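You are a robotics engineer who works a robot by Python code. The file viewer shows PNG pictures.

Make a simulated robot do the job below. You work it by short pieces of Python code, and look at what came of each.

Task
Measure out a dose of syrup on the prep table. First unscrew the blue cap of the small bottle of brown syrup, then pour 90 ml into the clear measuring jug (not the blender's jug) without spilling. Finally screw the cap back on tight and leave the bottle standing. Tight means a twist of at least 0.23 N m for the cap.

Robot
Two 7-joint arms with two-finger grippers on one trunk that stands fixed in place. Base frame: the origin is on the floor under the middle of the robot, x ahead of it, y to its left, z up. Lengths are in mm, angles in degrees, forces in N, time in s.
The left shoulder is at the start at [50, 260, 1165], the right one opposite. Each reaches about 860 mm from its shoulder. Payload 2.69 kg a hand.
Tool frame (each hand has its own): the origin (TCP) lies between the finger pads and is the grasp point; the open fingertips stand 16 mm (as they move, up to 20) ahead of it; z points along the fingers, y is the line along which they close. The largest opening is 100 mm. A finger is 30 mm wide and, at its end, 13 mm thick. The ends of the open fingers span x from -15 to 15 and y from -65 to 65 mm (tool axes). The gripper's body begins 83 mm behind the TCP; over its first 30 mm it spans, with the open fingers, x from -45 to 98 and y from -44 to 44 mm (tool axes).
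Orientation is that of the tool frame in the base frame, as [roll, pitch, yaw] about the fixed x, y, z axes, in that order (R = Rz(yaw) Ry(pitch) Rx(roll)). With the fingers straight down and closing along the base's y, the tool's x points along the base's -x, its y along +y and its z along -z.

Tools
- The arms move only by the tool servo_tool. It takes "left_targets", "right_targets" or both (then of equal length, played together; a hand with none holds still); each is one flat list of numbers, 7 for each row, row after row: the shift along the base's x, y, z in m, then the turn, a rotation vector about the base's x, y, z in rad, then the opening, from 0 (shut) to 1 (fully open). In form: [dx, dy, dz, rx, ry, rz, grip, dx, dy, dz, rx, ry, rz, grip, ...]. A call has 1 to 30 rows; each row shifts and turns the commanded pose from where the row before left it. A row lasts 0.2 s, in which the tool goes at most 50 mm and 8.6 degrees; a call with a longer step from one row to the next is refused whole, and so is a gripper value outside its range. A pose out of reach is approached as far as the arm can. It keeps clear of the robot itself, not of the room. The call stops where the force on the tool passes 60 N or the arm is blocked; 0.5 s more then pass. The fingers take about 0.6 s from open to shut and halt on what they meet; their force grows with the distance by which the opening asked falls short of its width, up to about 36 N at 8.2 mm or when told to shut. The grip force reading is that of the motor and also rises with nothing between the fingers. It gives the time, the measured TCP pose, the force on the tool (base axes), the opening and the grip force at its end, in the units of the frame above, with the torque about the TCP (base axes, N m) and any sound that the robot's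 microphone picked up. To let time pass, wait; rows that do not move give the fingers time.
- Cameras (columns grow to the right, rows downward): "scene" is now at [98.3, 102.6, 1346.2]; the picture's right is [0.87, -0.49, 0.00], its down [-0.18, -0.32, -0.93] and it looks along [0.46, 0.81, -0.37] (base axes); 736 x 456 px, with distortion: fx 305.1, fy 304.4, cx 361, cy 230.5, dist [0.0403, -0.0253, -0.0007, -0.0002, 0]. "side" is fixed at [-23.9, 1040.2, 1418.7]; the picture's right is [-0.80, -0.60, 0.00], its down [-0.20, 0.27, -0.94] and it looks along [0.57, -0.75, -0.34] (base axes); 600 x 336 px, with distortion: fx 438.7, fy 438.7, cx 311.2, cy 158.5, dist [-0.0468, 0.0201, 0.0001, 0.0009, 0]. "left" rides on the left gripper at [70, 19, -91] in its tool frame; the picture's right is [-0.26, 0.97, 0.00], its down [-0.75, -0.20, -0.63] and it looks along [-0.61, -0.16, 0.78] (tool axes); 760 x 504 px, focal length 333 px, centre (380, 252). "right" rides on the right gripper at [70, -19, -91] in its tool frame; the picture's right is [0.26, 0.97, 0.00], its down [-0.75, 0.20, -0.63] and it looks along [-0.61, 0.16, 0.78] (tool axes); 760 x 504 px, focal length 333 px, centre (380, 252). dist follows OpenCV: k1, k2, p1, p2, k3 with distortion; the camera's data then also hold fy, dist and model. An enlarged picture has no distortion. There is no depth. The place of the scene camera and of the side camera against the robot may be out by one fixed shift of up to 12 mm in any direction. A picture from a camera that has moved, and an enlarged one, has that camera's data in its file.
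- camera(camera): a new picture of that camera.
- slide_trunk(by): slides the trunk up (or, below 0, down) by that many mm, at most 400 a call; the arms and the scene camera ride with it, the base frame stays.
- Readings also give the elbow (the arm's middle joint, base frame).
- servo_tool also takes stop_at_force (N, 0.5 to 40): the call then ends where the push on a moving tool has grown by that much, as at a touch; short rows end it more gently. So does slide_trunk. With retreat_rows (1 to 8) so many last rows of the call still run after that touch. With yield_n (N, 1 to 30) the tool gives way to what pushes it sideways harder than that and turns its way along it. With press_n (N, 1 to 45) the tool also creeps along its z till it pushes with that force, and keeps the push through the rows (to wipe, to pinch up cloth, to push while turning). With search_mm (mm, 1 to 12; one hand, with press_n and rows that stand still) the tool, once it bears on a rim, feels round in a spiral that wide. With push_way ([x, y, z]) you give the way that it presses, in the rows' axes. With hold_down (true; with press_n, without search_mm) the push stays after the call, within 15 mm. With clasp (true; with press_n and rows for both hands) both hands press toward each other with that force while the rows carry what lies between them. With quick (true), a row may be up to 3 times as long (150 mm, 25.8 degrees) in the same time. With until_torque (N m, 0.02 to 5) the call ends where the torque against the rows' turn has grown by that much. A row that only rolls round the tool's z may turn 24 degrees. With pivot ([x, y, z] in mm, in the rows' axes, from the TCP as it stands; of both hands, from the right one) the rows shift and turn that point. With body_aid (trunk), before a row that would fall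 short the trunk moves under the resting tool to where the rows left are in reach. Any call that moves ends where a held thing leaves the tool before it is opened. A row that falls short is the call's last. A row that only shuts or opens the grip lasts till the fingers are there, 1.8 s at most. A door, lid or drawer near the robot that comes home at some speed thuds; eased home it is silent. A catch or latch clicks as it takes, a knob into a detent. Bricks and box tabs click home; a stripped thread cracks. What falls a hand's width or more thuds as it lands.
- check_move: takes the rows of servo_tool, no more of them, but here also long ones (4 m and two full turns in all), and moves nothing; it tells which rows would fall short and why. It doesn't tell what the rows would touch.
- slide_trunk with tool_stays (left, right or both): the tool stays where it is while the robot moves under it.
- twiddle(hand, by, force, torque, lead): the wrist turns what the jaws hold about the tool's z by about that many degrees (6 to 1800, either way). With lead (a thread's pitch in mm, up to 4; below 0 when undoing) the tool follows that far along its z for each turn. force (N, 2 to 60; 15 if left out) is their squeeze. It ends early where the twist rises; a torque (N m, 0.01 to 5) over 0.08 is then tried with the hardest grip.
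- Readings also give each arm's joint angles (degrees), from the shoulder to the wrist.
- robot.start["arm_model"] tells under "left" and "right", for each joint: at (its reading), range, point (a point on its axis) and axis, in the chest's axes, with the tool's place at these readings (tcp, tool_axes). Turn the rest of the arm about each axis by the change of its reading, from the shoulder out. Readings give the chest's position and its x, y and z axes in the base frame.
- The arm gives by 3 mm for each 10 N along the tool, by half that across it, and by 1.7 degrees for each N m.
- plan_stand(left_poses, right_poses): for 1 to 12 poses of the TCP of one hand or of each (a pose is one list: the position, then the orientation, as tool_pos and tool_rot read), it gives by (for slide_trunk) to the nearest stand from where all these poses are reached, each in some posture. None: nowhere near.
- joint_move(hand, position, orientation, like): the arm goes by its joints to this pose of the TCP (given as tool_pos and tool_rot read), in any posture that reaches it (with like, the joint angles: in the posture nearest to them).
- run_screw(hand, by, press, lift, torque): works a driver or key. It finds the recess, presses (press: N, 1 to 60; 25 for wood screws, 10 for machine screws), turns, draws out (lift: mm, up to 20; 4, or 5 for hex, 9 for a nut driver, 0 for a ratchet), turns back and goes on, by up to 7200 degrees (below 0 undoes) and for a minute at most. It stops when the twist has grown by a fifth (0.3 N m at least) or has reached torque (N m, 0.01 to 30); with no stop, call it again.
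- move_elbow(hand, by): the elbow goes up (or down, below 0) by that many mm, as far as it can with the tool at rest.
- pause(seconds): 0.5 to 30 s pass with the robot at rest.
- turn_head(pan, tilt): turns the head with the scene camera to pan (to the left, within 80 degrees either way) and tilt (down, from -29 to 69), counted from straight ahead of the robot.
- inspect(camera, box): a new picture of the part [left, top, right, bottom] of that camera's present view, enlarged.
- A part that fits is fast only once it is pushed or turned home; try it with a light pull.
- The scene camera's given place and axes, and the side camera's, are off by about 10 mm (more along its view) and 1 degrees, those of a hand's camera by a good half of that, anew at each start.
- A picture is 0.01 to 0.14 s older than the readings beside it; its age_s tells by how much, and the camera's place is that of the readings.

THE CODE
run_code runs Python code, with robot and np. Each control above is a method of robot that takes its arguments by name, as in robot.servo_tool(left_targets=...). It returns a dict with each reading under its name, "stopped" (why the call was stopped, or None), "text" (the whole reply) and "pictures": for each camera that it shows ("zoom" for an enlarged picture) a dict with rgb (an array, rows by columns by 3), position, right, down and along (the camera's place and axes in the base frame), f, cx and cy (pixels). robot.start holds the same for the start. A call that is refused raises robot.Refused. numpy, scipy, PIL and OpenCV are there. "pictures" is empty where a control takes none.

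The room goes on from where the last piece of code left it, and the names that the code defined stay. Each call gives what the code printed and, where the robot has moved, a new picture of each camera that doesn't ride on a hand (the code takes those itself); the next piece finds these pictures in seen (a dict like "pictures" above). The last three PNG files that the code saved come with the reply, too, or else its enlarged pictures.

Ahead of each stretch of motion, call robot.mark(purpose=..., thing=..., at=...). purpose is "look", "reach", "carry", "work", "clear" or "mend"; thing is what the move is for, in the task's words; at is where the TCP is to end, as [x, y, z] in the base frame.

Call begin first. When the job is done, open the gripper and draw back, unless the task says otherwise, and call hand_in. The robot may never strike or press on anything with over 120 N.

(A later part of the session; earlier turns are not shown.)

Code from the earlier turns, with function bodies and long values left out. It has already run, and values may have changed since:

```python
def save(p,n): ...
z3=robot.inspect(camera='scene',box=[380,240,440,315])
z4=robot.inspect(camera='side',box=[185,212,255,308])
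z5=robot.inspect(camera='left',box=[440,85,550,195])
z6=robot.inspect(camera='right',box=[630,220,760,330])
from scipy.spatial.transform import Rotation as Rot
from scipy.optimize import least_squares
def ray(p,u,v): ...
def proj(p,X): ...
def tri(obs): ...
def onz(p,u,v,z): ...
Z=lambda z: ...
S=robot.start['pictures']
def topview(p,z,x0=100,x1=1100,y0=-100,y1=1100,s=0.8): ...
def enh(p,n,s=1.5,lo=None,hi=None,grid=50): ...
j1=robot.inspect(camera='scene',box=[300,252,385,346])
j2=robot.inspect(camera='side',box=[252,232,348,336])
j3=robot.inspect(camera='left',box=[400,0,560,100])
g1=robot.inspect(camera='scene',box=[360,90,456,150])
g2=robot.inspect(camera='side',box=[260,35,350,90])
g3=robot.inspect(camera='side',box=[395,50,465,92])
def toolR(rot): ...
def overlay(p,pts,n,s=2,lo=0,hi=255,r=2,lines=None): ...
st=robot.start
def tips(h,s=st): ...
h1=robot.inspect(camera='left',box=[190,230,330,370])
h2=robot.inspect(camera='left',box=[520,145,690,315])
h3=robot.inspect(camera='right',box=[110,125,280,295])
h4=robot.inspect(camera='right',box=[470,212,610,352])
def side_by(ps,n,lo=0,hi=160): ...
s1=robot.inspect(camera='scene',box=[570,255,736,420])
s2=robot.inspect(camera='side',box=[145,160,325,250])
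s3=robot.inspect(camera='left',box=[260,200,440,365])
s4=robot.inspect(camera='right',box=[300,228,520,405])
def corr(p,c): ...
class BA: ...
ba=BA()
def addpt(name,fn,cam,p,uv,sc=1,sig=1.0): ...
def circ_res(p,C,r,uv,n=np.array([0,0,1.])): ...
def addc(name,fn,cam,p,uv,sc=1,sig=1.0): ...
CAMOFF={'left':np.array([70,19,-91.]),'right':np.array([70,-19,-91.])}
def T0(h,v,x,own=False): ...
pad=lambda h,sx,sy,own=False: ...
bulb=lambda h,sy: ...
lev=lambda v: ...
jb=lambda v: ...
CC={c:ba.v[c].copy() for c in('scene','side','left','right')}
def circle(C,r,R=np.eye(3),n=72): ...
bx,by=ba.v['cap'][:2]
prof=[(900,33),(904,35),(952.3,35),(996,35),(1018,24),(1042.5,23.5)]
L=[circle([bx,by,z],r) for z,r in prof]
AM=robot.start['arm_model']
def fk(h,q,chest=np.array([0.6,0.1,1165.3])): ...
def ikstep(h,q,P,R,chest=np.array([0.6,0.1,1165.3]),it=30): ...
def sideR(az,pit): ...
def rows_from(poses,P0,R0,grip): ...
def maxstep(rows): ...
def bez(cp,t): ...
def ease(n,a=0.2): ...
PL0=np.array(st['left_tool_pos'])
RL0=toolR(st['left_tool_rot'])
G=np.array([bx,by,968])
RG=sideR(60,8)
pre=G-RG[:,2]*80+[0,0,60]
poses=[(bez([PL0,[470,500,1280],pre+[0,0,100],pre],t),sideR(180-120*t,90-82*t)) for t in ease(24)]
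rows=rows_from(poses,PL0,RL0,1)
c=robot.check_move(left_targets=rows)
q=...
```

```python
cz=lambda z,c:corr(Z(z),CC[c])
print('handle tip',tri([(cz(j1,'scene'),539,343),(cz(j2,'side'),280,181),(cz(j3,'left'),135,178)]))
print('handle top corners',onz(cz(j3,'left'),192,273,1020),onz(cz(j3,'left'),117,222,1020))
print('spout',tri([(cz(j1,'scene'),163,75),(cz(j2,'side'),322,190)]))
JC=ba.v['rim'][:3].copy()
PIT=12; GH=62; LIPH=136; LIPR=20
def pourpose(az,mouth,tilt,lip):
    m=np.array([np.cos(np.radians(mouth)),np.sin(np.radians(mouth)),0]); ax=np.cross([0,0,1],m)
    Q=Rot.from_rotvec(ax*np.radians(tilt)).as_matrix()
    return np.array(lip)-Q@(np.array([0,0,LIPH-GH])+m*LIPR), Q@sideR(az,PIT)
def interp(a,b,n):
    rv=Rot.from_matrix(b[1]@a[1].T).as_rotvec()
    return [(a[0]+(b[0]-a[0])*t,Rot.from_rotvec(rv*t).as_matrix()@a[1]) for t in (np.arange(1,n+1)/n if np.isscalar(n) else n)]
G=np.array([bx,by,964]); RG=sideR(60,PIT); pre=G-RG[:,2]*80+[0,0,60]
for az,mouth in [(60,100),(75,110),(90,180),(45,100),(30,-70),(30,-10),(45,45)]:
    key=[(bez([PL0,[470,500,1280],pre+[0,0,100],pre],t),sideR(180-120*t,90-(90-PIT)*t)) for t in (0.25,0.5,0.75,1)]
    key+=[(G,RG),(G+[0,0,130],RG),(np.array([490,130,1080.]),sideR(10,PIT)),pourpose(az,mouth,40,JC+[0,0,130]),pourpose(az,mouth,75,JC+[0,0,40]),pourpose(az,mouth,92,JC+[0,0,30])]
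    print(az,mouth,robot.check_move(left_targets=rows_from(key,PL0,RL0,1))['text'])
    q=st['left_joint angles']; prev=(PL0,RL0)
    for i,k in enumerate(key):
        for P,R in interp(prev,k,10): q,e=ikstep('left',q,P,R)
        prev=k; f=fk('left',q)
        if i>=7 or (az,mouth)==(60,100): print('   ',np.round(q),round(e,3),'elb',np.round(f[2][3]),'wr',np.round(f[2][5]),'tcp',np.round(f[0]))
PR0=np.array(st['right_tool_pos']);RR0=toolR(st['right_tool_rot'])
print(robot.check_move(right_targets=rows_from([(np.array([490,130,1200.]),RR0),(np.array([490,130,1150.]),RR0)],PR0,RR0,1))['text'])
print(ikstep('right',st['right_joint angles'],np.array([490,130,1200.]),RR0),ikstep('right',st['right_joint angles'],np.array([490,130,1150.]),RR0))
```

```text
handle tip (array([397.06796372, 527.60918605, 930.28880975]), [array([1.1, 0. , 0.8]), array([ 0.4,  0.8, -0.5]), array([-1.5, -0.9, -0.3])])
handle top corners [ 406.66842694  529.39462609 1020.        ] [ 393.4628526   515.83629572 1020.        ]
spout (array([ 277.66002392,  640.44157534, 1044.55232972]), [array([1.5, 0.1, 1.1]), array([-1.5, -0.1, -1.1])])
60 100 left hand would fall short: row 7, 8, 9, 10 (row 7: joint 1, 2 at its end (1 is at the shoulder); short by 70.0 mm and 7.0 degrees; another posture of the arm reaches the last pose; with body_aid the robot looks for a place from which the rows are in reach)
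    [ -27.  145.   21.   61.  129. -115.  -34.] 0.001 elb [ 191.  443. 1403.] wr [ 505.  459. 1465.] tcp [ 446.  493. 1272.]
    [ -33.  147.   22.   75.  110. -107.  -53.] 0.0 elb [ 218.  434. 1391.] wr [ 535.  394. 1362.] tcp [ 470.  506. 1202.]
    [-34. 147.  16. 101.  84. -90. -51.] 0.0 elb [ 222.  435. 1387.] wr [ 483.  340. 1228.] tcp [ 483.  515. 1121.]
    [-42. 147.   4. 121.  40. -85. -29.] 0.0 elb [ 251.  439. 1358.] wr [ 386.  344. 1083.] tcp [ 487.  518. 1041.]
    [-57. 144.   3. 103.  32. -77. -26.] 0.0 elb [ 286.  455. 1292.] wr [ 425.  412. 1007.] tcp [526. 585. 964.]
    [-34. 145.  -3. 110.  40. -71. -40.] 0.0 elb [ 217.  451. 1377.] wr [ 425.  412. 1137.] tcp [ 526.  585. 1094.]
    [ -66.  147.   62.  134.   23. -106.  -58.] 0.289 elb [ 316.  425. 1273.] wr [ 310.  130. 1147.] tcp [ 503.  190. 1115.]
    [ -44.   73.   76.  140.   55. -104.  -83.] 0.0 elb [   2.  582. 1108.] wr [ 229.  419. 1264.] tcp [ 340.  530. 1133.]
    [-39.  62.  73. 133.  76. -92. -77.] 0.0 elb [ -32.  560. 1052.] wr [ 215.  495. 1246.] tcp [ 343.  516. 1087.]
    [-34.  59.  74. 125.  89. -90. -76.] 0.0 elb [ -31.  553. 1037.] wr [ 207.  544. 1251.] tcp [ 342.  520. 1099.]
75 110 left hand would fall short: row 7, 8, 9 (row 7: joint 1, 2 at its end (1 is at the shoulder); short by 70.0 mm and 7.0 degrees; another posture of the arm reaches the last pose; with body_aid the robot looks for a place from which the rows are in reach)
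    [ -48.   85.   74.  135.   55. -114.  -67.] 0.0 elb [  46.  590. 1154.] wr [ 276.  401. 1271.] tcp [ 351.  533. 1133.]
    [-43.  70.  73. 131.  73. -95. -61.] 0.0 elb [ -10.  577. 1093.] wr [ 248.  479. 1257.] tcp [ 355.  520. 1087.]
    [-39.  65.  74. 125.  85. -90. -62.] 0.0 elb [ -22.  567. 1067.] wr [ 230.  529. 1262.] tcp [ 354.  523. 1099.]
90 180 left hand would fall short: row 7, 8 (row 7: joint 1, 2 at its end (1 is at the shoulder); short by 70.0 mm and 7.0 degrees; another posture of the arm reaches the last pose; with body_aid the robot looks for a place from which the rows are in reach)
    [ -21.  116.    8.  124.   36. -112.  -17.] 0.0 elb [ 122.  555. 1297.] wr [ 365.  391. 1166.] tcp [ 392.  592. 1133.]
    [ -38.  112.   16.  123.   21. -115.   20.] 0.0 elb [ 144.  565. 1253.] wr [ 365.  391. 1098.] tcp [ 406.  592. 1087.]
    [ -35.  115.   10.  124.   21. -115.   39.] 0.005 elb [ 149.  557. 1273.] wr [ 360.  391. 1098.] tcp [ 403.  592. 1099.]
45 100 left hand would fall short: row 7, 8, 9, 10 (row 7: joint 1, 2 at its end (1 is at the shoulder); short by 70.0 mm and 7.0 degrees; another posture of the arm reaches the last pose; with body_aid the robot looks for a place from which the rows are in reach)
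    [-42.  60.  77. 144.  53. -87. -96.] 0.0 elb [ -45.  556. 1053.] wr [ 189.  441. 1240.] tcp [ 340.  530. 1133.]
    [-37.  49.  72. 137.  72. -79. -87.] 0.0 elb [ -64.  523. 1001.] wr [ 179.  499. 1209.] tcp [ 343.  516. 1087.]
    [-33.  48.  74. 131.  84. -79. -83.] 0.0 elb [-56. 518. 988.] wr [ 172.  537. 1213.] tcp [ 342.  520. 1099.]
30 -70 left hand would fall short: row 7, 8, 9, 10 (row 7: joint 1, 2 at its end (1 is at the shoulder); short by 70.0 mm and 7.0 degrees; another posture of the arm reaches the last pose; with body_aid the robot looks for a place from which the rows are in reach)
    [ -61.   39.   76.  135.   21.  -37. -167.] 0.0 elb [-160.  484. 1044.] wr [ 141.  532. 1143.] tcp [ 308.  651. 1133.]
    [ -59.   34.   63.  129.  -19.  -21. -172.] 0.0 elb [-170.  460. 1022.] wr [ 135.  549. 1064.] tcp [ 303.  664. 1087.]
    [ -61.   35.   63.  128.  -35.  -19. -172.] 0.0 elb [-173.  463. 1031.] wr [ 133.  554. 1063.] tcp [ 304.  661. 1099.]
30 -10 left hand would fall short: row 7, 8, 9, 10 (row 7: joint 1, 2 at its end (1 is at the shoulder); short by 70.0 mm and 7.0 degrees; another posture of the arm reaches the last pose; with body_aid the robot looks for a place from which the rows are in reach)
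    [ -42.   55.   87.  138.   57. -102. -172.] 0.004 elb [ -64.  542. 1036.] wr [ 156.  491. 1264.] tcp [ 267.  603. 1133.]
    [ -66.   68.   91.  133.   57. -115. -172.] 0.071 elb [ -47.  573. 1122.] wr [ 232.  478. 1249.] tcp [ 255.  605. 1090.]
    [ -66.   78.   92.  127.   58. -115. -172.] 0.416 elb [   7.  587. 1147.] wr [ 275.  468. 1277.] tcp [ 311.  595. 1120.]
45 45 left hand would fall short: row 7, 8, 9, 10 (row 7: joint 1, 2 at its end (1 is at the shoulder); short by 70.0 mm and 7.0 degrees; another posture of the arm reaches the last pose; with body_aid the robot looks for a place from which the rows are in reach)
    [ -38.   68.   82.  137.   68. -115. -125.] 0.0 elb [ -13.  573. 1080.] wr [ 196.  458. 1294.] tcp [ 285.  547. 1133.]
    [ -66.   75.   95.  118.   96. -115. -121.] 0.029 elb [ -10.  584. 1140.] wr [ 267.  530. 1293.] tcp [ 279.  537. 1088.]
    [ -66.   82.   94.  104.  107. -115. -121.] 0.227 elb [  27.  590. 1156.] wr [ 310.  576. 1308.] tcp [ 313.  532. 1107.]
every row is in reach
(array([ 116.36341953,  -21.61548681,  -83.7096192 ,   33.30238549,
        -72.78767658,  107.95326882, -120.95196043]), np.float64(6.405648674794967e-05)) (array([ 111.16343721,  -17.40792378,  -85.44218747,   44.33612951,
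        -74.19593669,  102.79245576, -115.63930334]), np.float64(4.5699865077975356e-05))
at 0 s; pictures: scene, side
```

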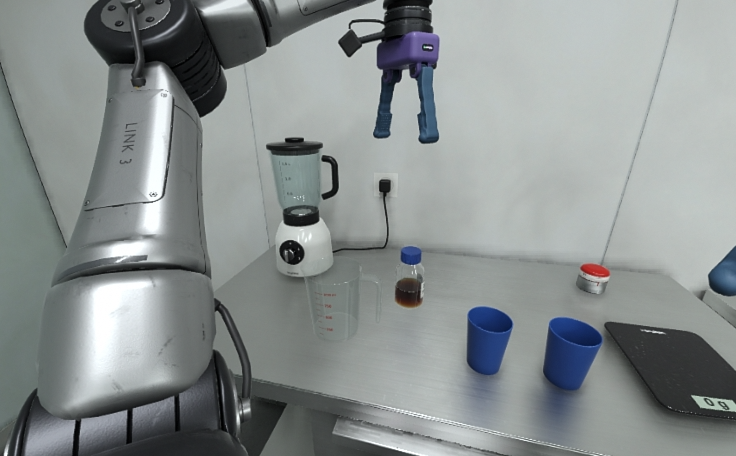

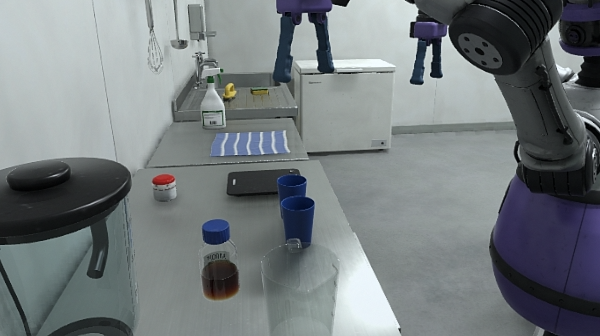

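```python
from scipy.spatial import cKDTree
hd=np.array([np.cos(np.radians(-44)),np.sin(np.radians(-44)),0]); hn=np.cross([0,0,1],hd)
jp=[circle([JC[0],JC[1],z],50+(z-903)/144*9.7,n=120) for z in np.linspace(903,JC[2],40)]
jp+=[np.array([[JC[0],JC[1],0]+hd*r+hn*w+np.array([0,0,z]) for w in(-10,-5,0,5,10)]) for r,z in [(60,1034),(65,1034),(70,1034),(75,1034),(80,1034),(85,1033),(90,1031),(95,1027),(99,1020)]+[(100,z) for z in range(930,1020,5)]]
jp+=[np.array([JC-hd*r+hn*w]) for r,w in[(72,0),(68,10),(68,-10)]]
JT=cKDTree(np.concatenate(jp))
def handpts(g=69):
    P=[]
    for z in np.linspace(18,-80,25):
        yo=g/2+17+(z/80)*(g/2+17-40) if z<0 else g/2+17
        for x in(-15,-7,0,7,15): P+=[[x,yo,z],[x,-yo,z]]
    for z in np.linspace(-83,-150,8):
        for x in np.linspace(-40,40,9): P+=[[x,44,z],[x,-44,z]]
    return np.array(P)
Rb=sideR(0,PIT).T
bp=np.concatenate([circle([0,0,h-GH],r,n=48) for h,r in [(h,34.6) for h in range(0,89,4)]+[(92,34),(96,32.5),(100,30),(105,27),(110,24),(115,22),(125,22),(136,21)]])@Rb.T
HP=handpts()
def clear(P,R): return round(JT.query(P+bp@R.T)[0].min(),1), round(JT.query(P+HP@R.T)[0].min(),1)
for az,mouth in [(90,180),(85,170),(80,160),(70,150),(60,135),(60,100),(75,110)]:
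    m=np.array([np.cos(np.radians(mouth)),np.sin(np.radians(mouth)),0])
    print(az,mouth,[clear(*pourpose(az,mouth,t,JC-m*15+[0,0,h])) for t,h in[(60,55),(70,42),(75,37),(82,31),(90,26)]])
STN=np.array([430,160,1070.])
for az,mouth in [(90,180),(85,170),(80,160),(70,150),(60,100),(75,110)]:
    m=np.array([np.cos(np.radians(mouth)),np.sin(np.radians(mouth)),0])
    key=[(bez([PL0,[470,500,1280],pre+[0,0,100],pre],t),sideR(180-120*t,90-(90-PIT)*t)) for t in (0.25,0.5,0.75,1)]
    key+=[(G,RG),(G+[0,0,130],RG),(np.array([560,350,1110.]),sideR(0,PIT)),(STN,sideR(-60,PIT)),(np.array([540,370,1110.]),sideR(5,PIT)),(np.array([440,580,1110.]),sideR(70,PIT)),pourpose(az,mouth,40,JC-m*20+[0,0,90]),pourpose(az,mouth,75,JC-m*15+[0,0,40]),pourpose(az,mouth,92,JC-m*15+[0,0,30])]
    print(az,mouth,robot.check_move(left_targets=rows_from(key,PL0,RL0,1))['text'])
    q=st['left_joint angles']; prev=(PL0,RL0)
    for i,k in enumerate(key):
        for P,R in interp(prev,k,10): q,e=ikstep('left',q,P,R)
        prev=k; f=fk('left',q)
        if i>=10 or (az,mouth)==(90,180): print('   ',np.round(q),round(e,3),'elb',np.round(f[2][3]),'wr',np.round(f[2][5]),'tcp',np.round(f[0]))
```

```text
90 180 [(np.float64(10.8), np.float64(0.7)), (np.float64(9.6), np.float64(0.4)), (np.float64(9.6), np.float64(3.8)), (np.float64(9.9), np.float64(8.4)), (np.float64(11.9), np.float64(12.7))]
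85 170 [(np.float64(10.9), np.float64(0.7)), (np.float64(9.6), np.float64(1.2)), (np.float64(9.6), np.float64(4.7)), (np.float64(9.9), np.float64(9.3)), (np.float64(11.9), np.float64(13.5))]
80 160 [(np.float64(10.9), np.float64(0.7)), (np.float64(9.6), np.float64(1.4)), (np.float64(9.6), np.float64(5.3)), (np.float64(9.9), np.float64(8.8)), (np.float64(11.9), np.float64(12.0))]
70 150 [(np.float64(11.0), np.float64(1.3)), (np.float64(9.7), np.float64(1.5)), (np.float64(9.8), np.float64(2.2)), (np.float64(10.0), np.float64(4.8)), (np.float64(12.0), np.float64(8.3))]
60 135 [(np.float64(9.3), np.float64(0.7)), (np.float64(9.6), np.float64(0.9)), (np.float64(9.6), np.float64(0.9)), (np.float64(9.9), np.float64(0.7)), (np.float64(11.9), np.float64(4.1))]
60 100 [(np.float64(10.9), np.float64(2.1)), (np.float64(9.7), np.float64(10.3)), (np.float64(9.7), np.float64(14.1)), (np.float64(9.9), np.float64(18.7)), (np.float64(11.9), np.float64(22.8))]
75 110 [(np.float64(10.9), np.float64(4.4)), (np.float64(9.7), np.float64(12.5)), (np.float64(9.7), np.float64(16.0)), (np.float64(9.9), np.float64(20.3)), (np.float64(11.9), np.float64(24.1))]
90 180 every row is in reach
    [ -27.  145.   21.   61.  129. -115.  -34.] 0.001 elb [ 191.  443. 1403.] wr [ 505.  459. 1465.] tcp [ 446.  493. 1272.]
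    [ -33.  147.   22.   75.  110. -107.  -53.] 0.0 elb [ 218.  434. 1391.] wr [ 535.  394. 1362.] tcp [ 470.  506. 1202.]
    [-34. 147.  16. 101.  84. -90. -51.] 0.0 elb [ 222.  435. 1387.] wr [ 483.  340. 1228.] tcp [ 483.  515. 1121.]
    [-42. 147.   4. 121.  40. -85. -29.] 0.0 elb [ 251.  439. 1358.] wr [ 386.  344. 1083.] tcp [ 487.  518. 1041.]
    [-57. 144.   3. 103.  32. -77. -26.] 0.0 elb [ 286.  455. 1292.] wr [ 425.  412. 1007.] tcp [526. 585. 964.]
    [-34. 145.  -3. 110.  40. -71. -40.] 0.0 elb [ 217.  451. 1377.] wr [ 425.  412. 1137.] tcp [ 526.  585. 1094.]
    [-25. 139.   2. 128.  -9. -48. -35.] 0.0 elb [ 175.  475. 1383.] wr [ 359.  350. 1153.] tcp [ 560.  350. 1110.]
    [ -45.  110.   28.  134. -110.  -12.   17.] 0.0 elb [ 150.  566. 1240.] wr [ 330.  334. 1113.] tcp [ 430.  160. 1070.]
    [ -66.   99.   62.  131. -164.   55.   89.] 0.103 elb [ 120.  583. 1186.] wr [ 340.  352. 1154.] tcp [ 536.  368. 1097.]
    [ -50.  101.   44.  123. -162.  108.  104.] 0.0 elb [ 118.  582. 1203.] wr [ 371.  392. 1153.] tcp [ 440.  580. 1110.]
    [ -49.  106.   37.  120. -157.  115.  156.] 0.053 elb [ 139.  574. 1220.] wr [ 385.  391. 1126.] tcp [ 420.  590. 1089.]
    [ -66.  102.   52.  121. -164.  115.  172.] 0.297 elb [ 132.  580. 1188.] wr [ 377.  390. 1106.] tcp [ 419.  588. 1069.]
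    [ -66.   99.   54.  123. -164.  115.  172.] 0.569 elb [ 119.  583. 1183.] wr [ 365.  389. 1114.] tcp [ 409.  585. 1072.]
85 170 every row is in reach
    [ -57.  100.   48.  125. -161.  115.  149.] 0.004 elb [ 118.  583. 1194.] wr [ 362.  383. 1137.] tcp [ 411.  577. 1093.]
    [ -66.   96.   55.  127. -164.  110.  172.] 0.26 elb [ 104.  586. 1176.] wr [ 346.  385. 1116.] tcp [ 409.  572. 1062.]
    [ -66.   92.   56.  131. -164.  108.  172.] 0.528 elb [  83.  589. 1168.] wr [ 327.  387. 1121.] tcp [ 400.  568. 1058.]
80 160 every row is in reach
    [ -54.   96.   48.  130. -161.  111.  145.] 0.0 elb [  98.  587. 1184.] wr [ 339.  378. 1148.] tcp [ 407.  563. 1093.]
    [ -49.   90.   42.  133. -164.  102.  172.] 0.162 elb [  71.  590. 1164.] wr [ 316.  385. 1132.] tcp [ 408.  556. 1065.]
    [ -25.   79.   23.  137. -164.   99.  172.] 0.386 elb [  44.  586. 1108.] wr [ 295.  388. 1135.] tcp [ 400.  541. 1048.]
70 150 every row is in reach
    [ -52.   88.   48.  136. -164.  104.  136.] 0.063 elb [  60.  590. 1156.] wr [ 301.  379. 1148.] tcp [ 398.  548. 1083.]
    [ -66.   82.   60.  139. -164.   93.  170.] 0.202 elb [  31.  590. 1146.] wr [ 281.  389. 1135.] tcp [ 400.  536. 1057.]
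    [ -45.   74.   44.  141. -164.   87.  172.] 0.341 elb [   4.  580. 1099.] wr [ 262.  395. 1135.] tcp [ 395.  525. 1049.]
60 100 every row is in reach
    [ -36.   71.   59.  144. -133.  104.  101.] 0.014 elb [   6.  578. 1085.] wr [ 234.  401. 1225.] tcp [ 344.  513. 1093.]
    [ -26.   61.   64.  134. -107.   98.  105.] 0.0 elb [  -6.  556. 1030.] wr [ 218.  481. 1246.] tcp [ 345.  501. 1087.]
    [-22.  57.  66. 127. -95.  97. 107.] 0.0 elb [  -2.  548. 1011.] wr [ 209.  530. 1251.] tcp [ 345.  505. 1099.]
75 110 every row is in reach
    [ -40.   85.   57.  138. -129.  111.  120.] 0.0 elb [  53.  590. 1151.] wr [ 283.  382. 1231.] tcp [ 358.  514. 1093.]
    [ -32.   70.   63.  132. -109.   98.  121.] 0.0 elb [   9.  577. 1081.] wr [ 253.  465. 1257.] tcp [ 361.  506. 1087.]
    [-27.  64.  66. 126. -98.  95. 120.] 0.0 elb [   0.  566. 1050.] wr [ 235.  515. 1262.] tcp [ 359.  509. 1099.]
at 0 s; pictures: scene, side
```

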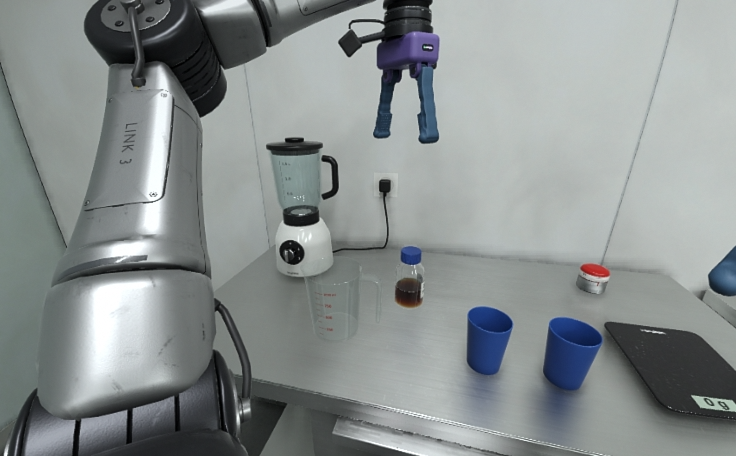

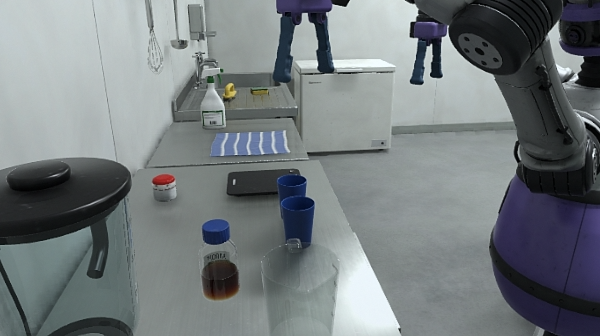

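```python
def show(r,hs=('left','right')):
    print('t',r['time_s'],'stopped',r['stopped'],'chest',r.get('chest position'))
    for h in hs: print(h,r[h+'_tool_pos'],r[h+'_tool_rot'],'F',r[h+'_force'],'T',r[h+'_torque'],'gap',r[h+'_finger_gap'],r[h+'_grip_force'],'\n   q',r[h+'_joint angles'],'elb',r[h+'_elbow'])
    known=('time_s','left_','right_','trunk','chest','head')
    for l in r['text'].split('\n'):
        if not l.startswith(known): print('>>',l)
CMD={'left':(PL0,RL0),'right':(PR0,RR0)}
def go(h,poses,grip,**kw):
    rows=rows_from(poses,*CMD[h],grip)
    r=robot.servo_tool(**{h+'_targets':rows},**kw)
    CMD[h]=(np.array(poses[-1][0],float),poses[-1][1]); return r
G=np.array([bx,by,962]); RG=sideR(60,PIT); pre=G-RG[:,2]*80+[0,0,50]
poses=[(bez([PL0,[470,500,1280],pre+[0,0,100],pre],t),sideR(180-120*t,90-(90-PIT)*t)) for t in ease(23)]
rows=rows_from(poses,PL0,RL0,1); print(maxstep(rows),robot.check_move(left_targets=rows)['text'])
robot.mark(purpose='reach',thing='small bottle of brown syrup',at=[float(x) for x in G])
r=go('left',poses,1); show(r); print(pre,Rot.from_matrix(RG).as_euler('xyz',degrees=True))
rA=r
lA=robot.camera(camera='left'); save(lA['pictures']['left'],'a.png')
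```

```text
(np.float64(19.04729754368897), np.float64(7.762470415045403)) every row is in reach
t 5.1 stopped None chest [1.0, 0.7, 1164.4]
left [485.9, 517.9, 1029.9] [-179.4, -78.1, 59.8] F [-0.5, 0.5, 0.3] T [0.0, 0.01, -0.02] gap 100.2 0.1 
   q [-47.3, 133.0, 14.7, 120.2, 31.9, -94.4, -39.5] elb [231.8, 498.1, 1301.2]
right [371.6, 56.2, 1255.7] [179.9, 0.0, -180.0] F [0.7, 0.6, 0.2] T [0.0, 0.0, -0.03] gap 99.9 0.1 
   q [121.7, -0.3, -75.3, 75.1, -61.2, 110.0, -95.2] elb [328.2, -239.1, 1341.7]
>> left joints allow a turn about the tool's z of: [140.0, -230.0]
[ 486.56192023  517.63422054 1028.63293527] [180. -78.  60.]
at 5 s; pictures: scene, side, a.png
```

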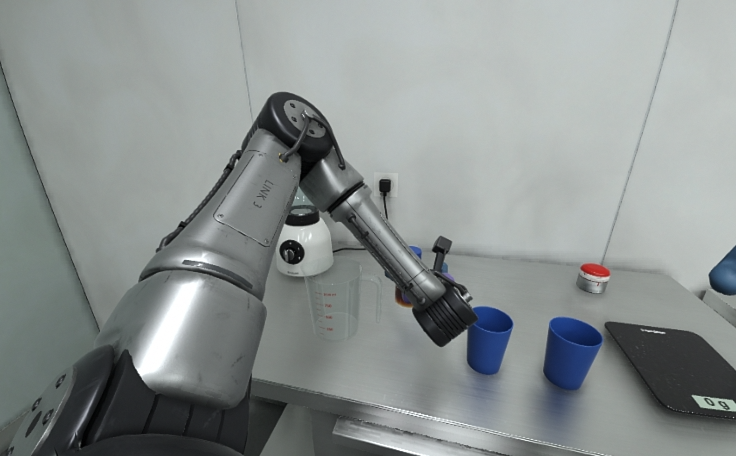

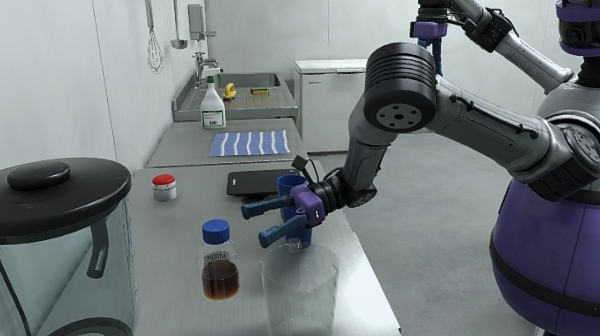

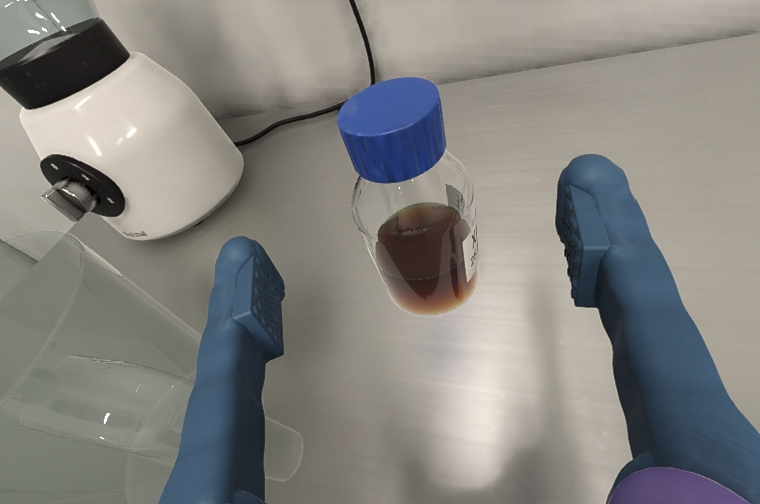

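```python
a1=robot.inspect(camera='left',box=[310,68,510,325])
prof=[(902.5,33),(906,34.6),(952.3,34.6),(988,34.6),(1018,24),(1042.5,23.3)]
L=[circle([bx,by,z],r) for z,r in prof]
overlay(cz(a1,'left'),None,'a.png',2,0,220,lines=L)
f=fk('left',r['left_joint angles'],np.array(r['chest position'])); W=f[2][5]; print(W,f[3][5],f[0])
a2=robot.inspect(camera='scene',box=[380,260,530,380]); a3=robot.camera(camera='right')
Ls=[circle(W,rr,np.stack([cz(a2,'scene')['right'],np.cross((W-cz(a2,'scene')['position'])/np.linalg.norm(W-cz(a2,'scene')['position']),cz(a2,'scene')['right']),np.zeros(3)],1)) for rr in(2,40,60)]
overlay(cz(a2,'scene'),None,'b.png',1.5,0,200,lines=Ls+[[W-f[3][5]*50,W+f[3][5]*50]])
save(a3['pictures']['right'],'c.png')
cs=lambda c:corr(S[c],CC[c])
print('cup1',tri([(cs('scene'),490,319),(cs('side'),297,203),(cs('left'),324,185)]))
```

```text
[ 387.38001295  343.92263761 1071.25430891] [-0.73478367  0.27209638 -0.62133447] [ 487.29376557  517.90902921 1029.17106621]
cup1 (array([ 518.90803309,  359.77282101, 1001.25285537]), [array([-0.3,  0.5,  0.1]), array([-1.5, -0.7, -0.8]), array([1.7, 0.2, 0.7])])
at 5 s; pictures: a.png, b.png, c.png
```

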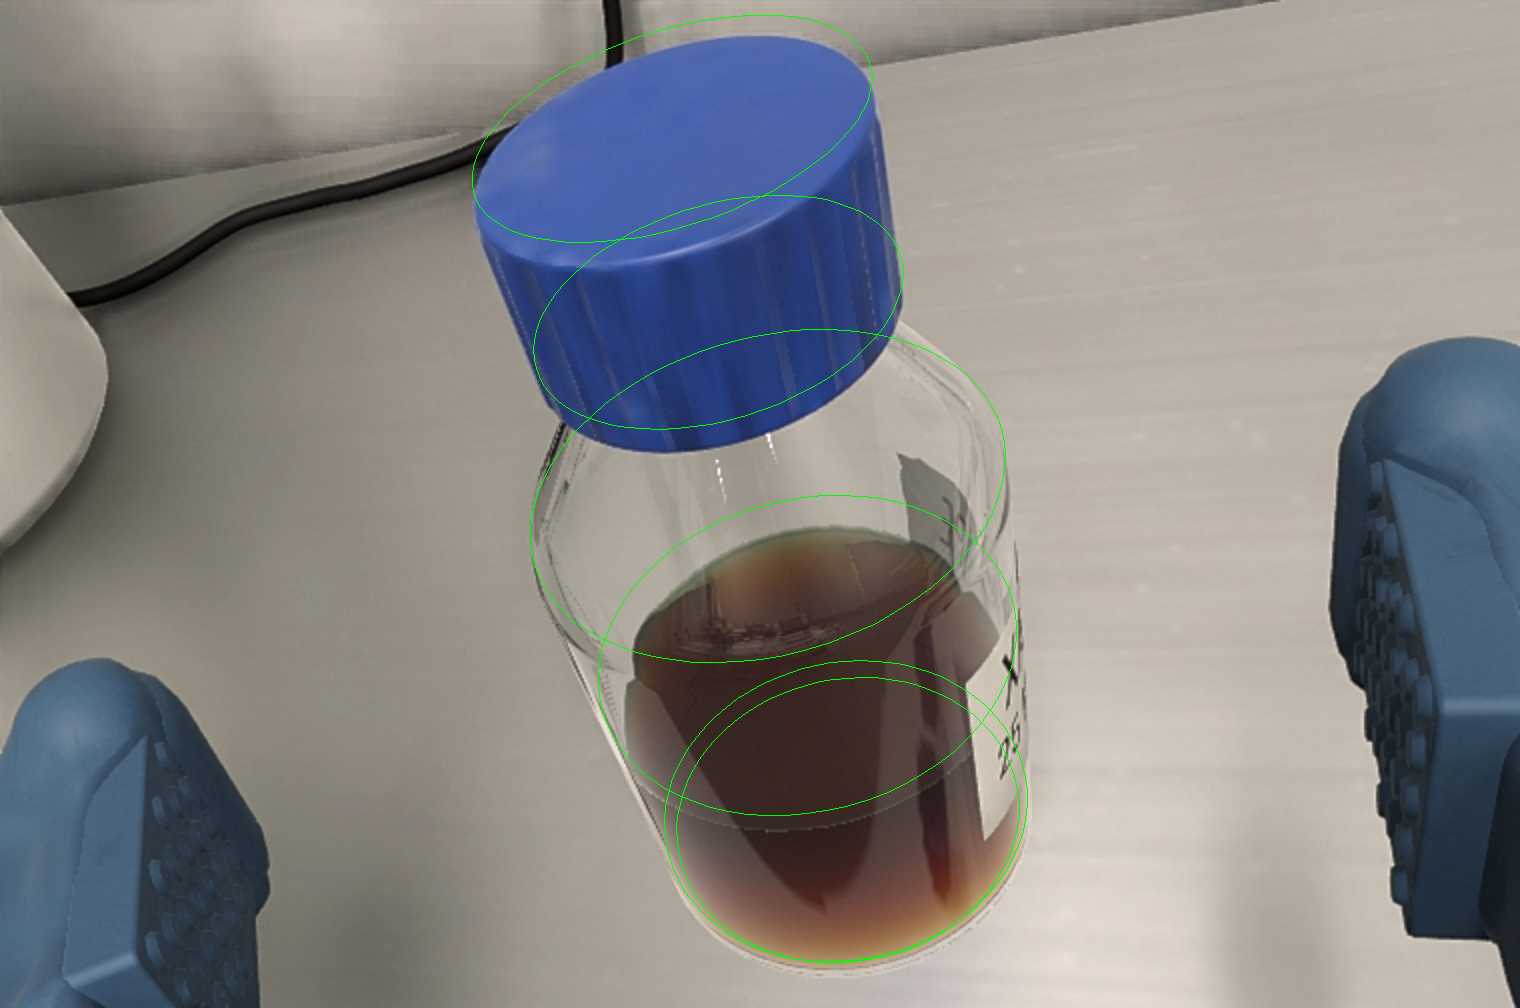

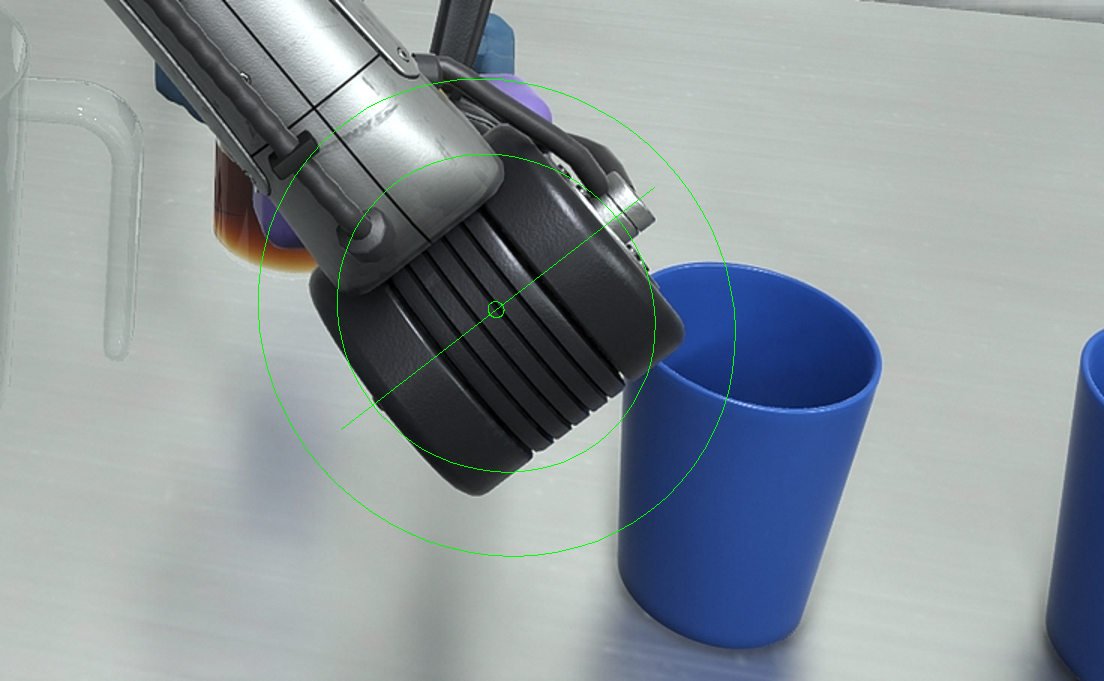

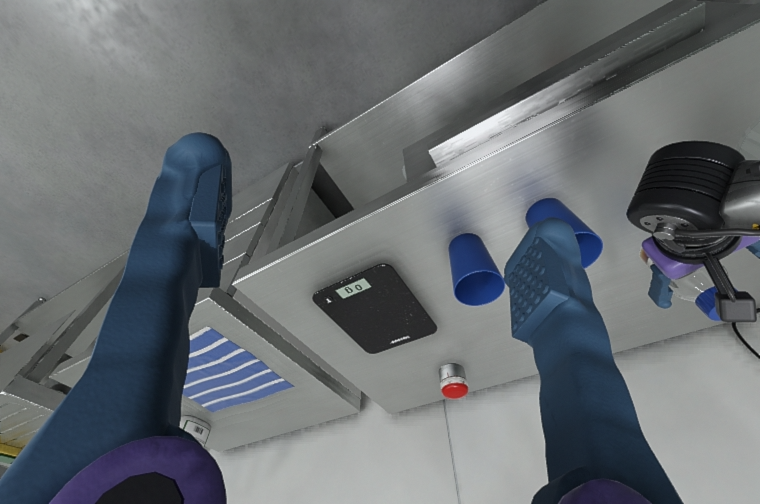

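```python
ba.var('dA',np.zeros(6)); ba.add('dAp',lambda v:v['dA']/np.array([0.7,0.7,0.7,0.1,0.1,0.1]))
def addc2(name,fn,cam,dn,p,uv,sc=1,sig=1.0):
    uv=np.array(uv,float)/sc
    def f(v):
        x=fn(v); return circ_res(corr(p,v[cam]+v[dn]),np.array(x[:3]),x[3],uv)/sig
    ba.add(name+cam+dn,f)
addc2('cap',lambda v:v['cap'],'left','dA',Z(a1),[(476,205),(560,97),(660,50),(760,36),(872,95),(800,200),(700,247),(585,267)],2,2)
addc2('lev',lev,'left','dA',Z(a1),[(645,785),(700,820),(780,830),(860,818),(930,790),(970,765)],2,1.5)
ba.var('caplo',[1016,24]); caplo=lambda v:[*v['cap'][:2],*v['caplo']]
addc2('caplo',caplo,'left','dA',Z(a1),[(552,408),(600,443),(670,453),(760,437),(840,397),(885,352),(902,305)],2,1.5)
addc('caplo',caplo,'scene',Z(z3),[(688,272),(720,303),(830,329),(920,312),(956,278)],2.2,1)
addc('caplo',caplo,'right',Z(z6),[(927,745),(990,660),(1100,606),(1200,590),(1270,605)],2,1)
addc('caplo',caplo,'side',Z(z4),[(630,250),(660,280),(730,293),(820,273),(871,220)],2.6,1)
ba.solve()
CC={c:ba.v[c].copy() for c in('scene','side','left','right')}
```

```text
scene [ 9.11  5.2  -9.51  0.29  0.67  1.02] +- [1.1  1.3  1.05 0.1  0.11 0.09]
side [2.61 0.61 4.44 0.   0.19 0.01] +- [1.42 1.53 1.61 0.1  0.1  0.09]
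left [-8.2  -2.29  7.83  0.33 -0.42 -0.11] +- [0.23 0.48 0.66 0.09 0.09 0.09]
right [-1.34  2.51  9.86 -0.22  0.07  0.14] +- [0.18 0.48 0.72 0.1  0.07 0.07]
pad [ 10.56  43.21 -21.74] +- [0.11 0.21 0.61]
bulb [57.39  9.06] +- [0.42 0.6 ]
dleft [-0.27  0.51 -0.74] +- [0.49 0.55 0.5 ]
dright [-0.16 -0.15  0.68] +- [0.63 0.69 0.65]
logo [862.91 227.05 918.37] +- [1.61 0.78 1.36]
red [968.04 389.   957.24] +- [2.11 1.05 1.62]
Tb [777.53  64.24 921.36] +- [1.8  0.87 1.64]
disp0 [726.5  131.98 918.4 ] +- [1.58 0.69 1.44]
disp1 [770.17  89.25 918.24] +- [1.79 0.81 1.45]
disp2 [752.21  72.68 918.34] +- [1.7  0.73 1.44]
disp3 [709.4  115.43 918.43] +- [1.6  0.75 1.45]
cup2 [ 610.69  267.05 1000.63   36.59] +- [0.79 0.49 0.9  0.15]
cap [ 525.61  585.32 1041.2    23.08] +- [0.65 0.6  0.8  0.12]
lev [950.88  34.85] +- [0.93 0.25]
rim [ 328.99  591.81 1045.31   59.69] +- [0.61 0.54 0.85 0.25]
jb [905.06  47.81] +- [1.33 0.71]
dA [-0.05 -0.75 -0.13  0.01 -0.02  0.03] +- [0.55 0.71 0.63 0.1  0.1  0.1 ]
caplo [1016.01   23.63] +- [0.84 0.17]
[('priorleft', 1.5), ('disp1right', 2.6), ('disp3right', 2.7), ('rimleft', 1.4)]
at 5 s; pictures: none, as the robot has not moved
```

```python
bx,by=ba.v['cap'][:2]; JC=ba.v['rim'][:3].copy(); TZ=901.0
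fw=np.array([0.5,np.sqrt(3)/2,0])
G=np.array([bx,by,959])+fw*3
poses=[(bez([pre,G-RG[:,2]*50,G],t),RG) for t in ease(8,0.3)]+[(G,RG)]*2
r=go('left',poses,[1]*7+[0.85,0.72,0.5]); show(r,['left']); print(G)
rB=r
lB=robot.camera(camera='left'); save(lB['pictures']['left'],'a.png')
b1=robot.inspect(camera='side',box=[185,212,255,308])
prof=[(901,33),(905,34.6),(950.9,34.6),(987,34.6),(1016,23.7),(1041.2,23.1)]
L=[circle([bx,by,z],rr) for z,rr in prof]
overlay(cz(b1,'side'),None,'b.png',2,0,200,lines=L)
```

```text
t 8.3 stopped None chest [1.2, 0.8, 1164.4]
left [526.0, 588.4, 959.4] [-179.1, -78.2, 59.1] F [0.8, 0.6, -1.4] T [0.02, 0.01, 0.01] gap 71.1 36.6 
   q [-60.4, 132.2, 13.4, 102.6, 24.9, -81.9, -35.9] elb [256.3, 499.2, 1257.8]
>> left joints allow a turn about the tool's z of: [150.0, -210.0]
[527.10649942 587.9170813  959.        ]
at 8 s; pictures: scene, side, a.png, b.png
```

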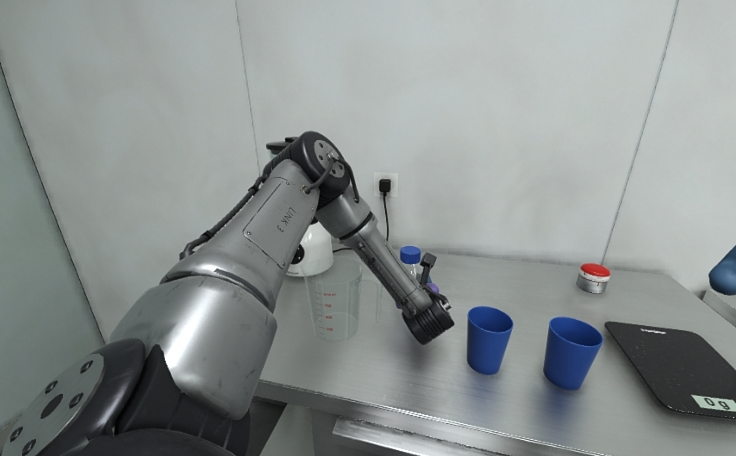

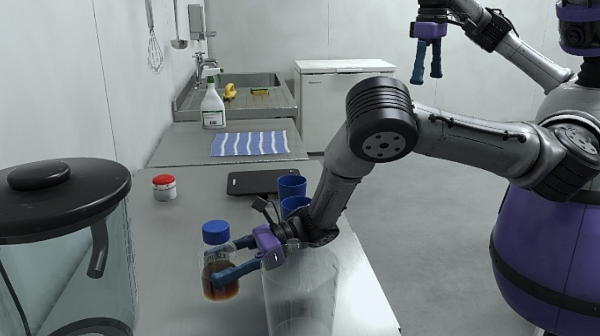

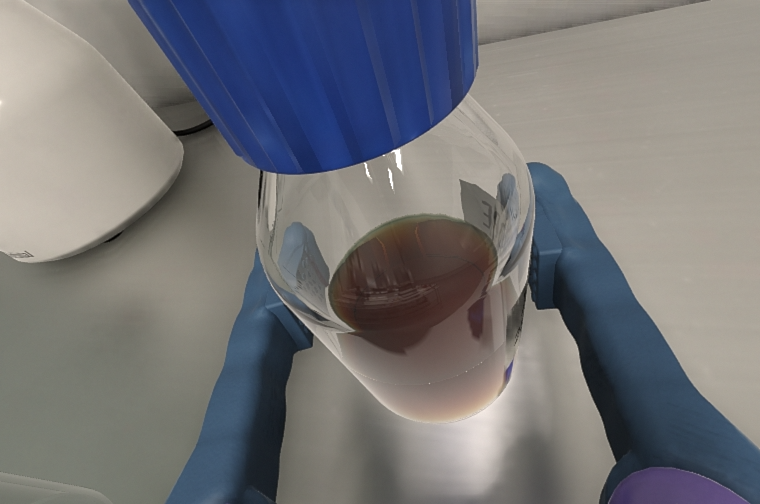

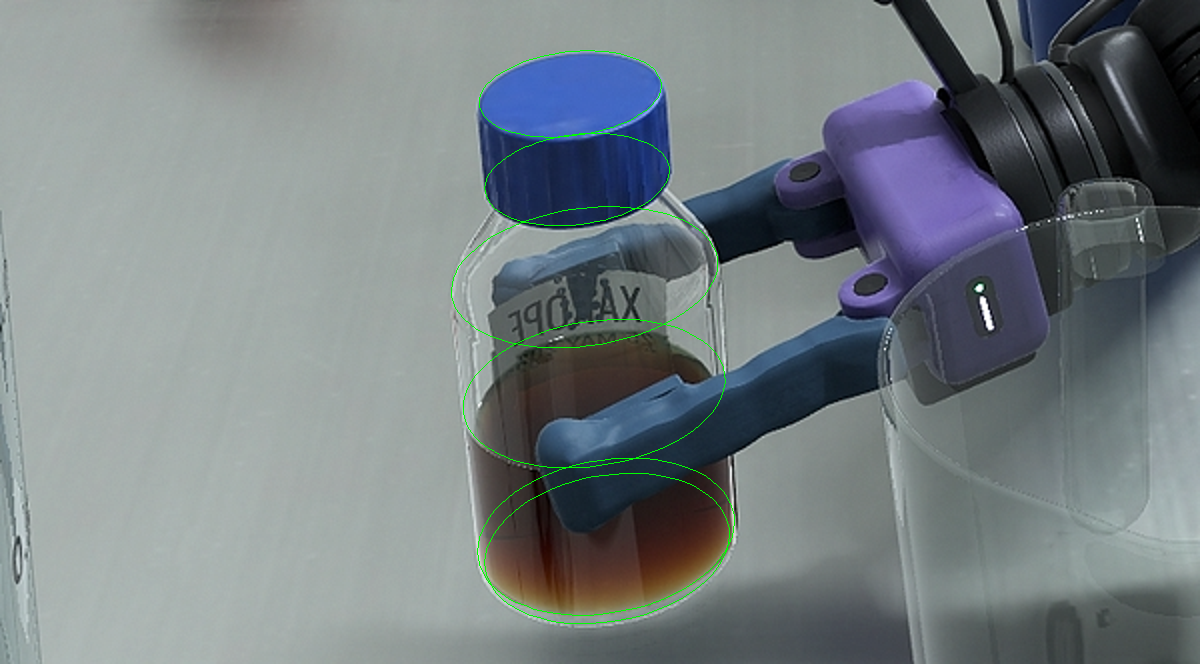

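```python
b2=robot.inspect(camera='left',box=[320,290,540,435]); enh(Z(b2),'a.png',2,30,230)
b3=robot.inspect(camera='left',box=[200,20,540,245]); enh(Z(b3),'b.png',2,0,220)
STN=np.array([430,160,1070.]); RS=sideR(-60,PIT)
sm=lambda t,a,b:(lambda s:s*s*(3-2*s))(np.clip((t-a)/(b-a),0,1))
W0=G-RG[:,2]*205; W1=STN-RS[:,2]*205
N=27; ts=np.arange(1,N+1)/N
azs=np.r_[np.zeros(5),ease(N-5,0.25)]
posesL=[]
for t,a in zip(ts,azs):
    R=sideR(60-120*a,PIT); Wt=W0+(W1-W0)*a; Wt[2]=W0[2]+140*sm(t,0,0.4)+(W1[2]-W0[2]-140)*sm(t,0.65,1)
    posesL.append((Wt+R[:,2]*205,R))
fwS=np.array([0.5,-np.sqrt(3)/2,0]); AX=STN-3*fwS
RR1=Rot.from_rotvec([0,0,-np.pi/2]).as_matrix()@toolR([180,0,180]); PR1=np.array([AX[0],AX[1],1192.])
posesR=interp((PR0,RR0),(PR1,RR1),np.r_[np.zeros(9),ease(N-9,0.3)])
rl=rows_from(posesL,*CMD['left'],0.5); rr=rows_from(posesR,*CMD['right'],1)
print(maxstep(rl),maxstep(rr),robot.check_move(left_targets=rl,right_targets=rr)['text'])
for (P,R),(P2,_) in zip(posesL,posesR): print(np.round(P),np.round(P2),[round(float(np.hypot(*(P[:2]-c)))) for c in([519,360],[611,267])])
```

```text
(np.float64(33.197871160742274), np.float64(7.25274725274726)) (np.float64(10.80564386281054), np.float64(7.126103161574637)) every row is in reach
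[527. 588. 962.] [ 372.   56. 1256.] [228, 332]
[527. 588. 972.] [ 372.   56. 1256.] [228, 332]
[527. 588. 985.] [ 372.   56. 1256.] [228, 332]
[ 527.  588. 1002.] [ 372.   56. 1256.] [228, 332]
[ 527.  588. 1021.] [ 372.   56. 1256.] [228, 332]
[ 529.  586. 1041.] [ 372.   56. 1256.] [227, 330]
[ 533.  581. 1059.] [ 372.   56. 1256.] [222, 324]
[ 540.  573. 1076.] [ 372.   56. 1256.] [214, 314]
[ 549.  560. 1089.] [ 372.   56. 1256.] [202, 299]
[ 559.  541. 1097.] [ 372.   57. 1255.] [186, 279]
[ 569.  517. 1099.] [ 373.   59. 1254.] [165, 253]
[ 577.  491. 1099.] [ 375.   63. 1251.] [143, 226]
[ 582.  463. 1099.] [ 378.   69. 1248.] [121, 198]
[ 584.  434. 1099.] [ 382.   76. 1244.] [99, 169]
[ 583.  404. 1099.] [ 387.   84. 1239.] [78, 140]
[ 579.  374. 1099.] [ 391.   92. 1234.] [61, 112]
[ 571.  344. 1099.] [ 396.  101. 1229.] [55, 86]
[ 561.  314. 1099.] [ 400.  109. 1224.] [62, 69]
[ 547.  285. 1097.] [ 405.  118. 1219.] [80, 67]
[ 530.  257. 1094.] [ 409.  126. 1214.] [103, 81]
[ 511.  231. 1090.] [ 414.  135. 1209.] [129, 107]
[ 488.  207. 1086.] [ 418.  143. 1204.] [156, 137]
[ 469.  188. 1081.] [ 422.  150. 1199.] [179, 163]
[ 452.  175. 1077.] [ 425.  156. 1196.] [196, 183]
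[ 440.  167. 1073.] [ 427.  159. 1194.] [209, 198]
[ 433.  162. 1071.] [ 428.  162. 1192.] [216, 207]
[ 430.  160. 1070.] [ 428.  163. 1192.] [219, 210]
at 8 s; pictures: scene, side, a.png, b.png
```

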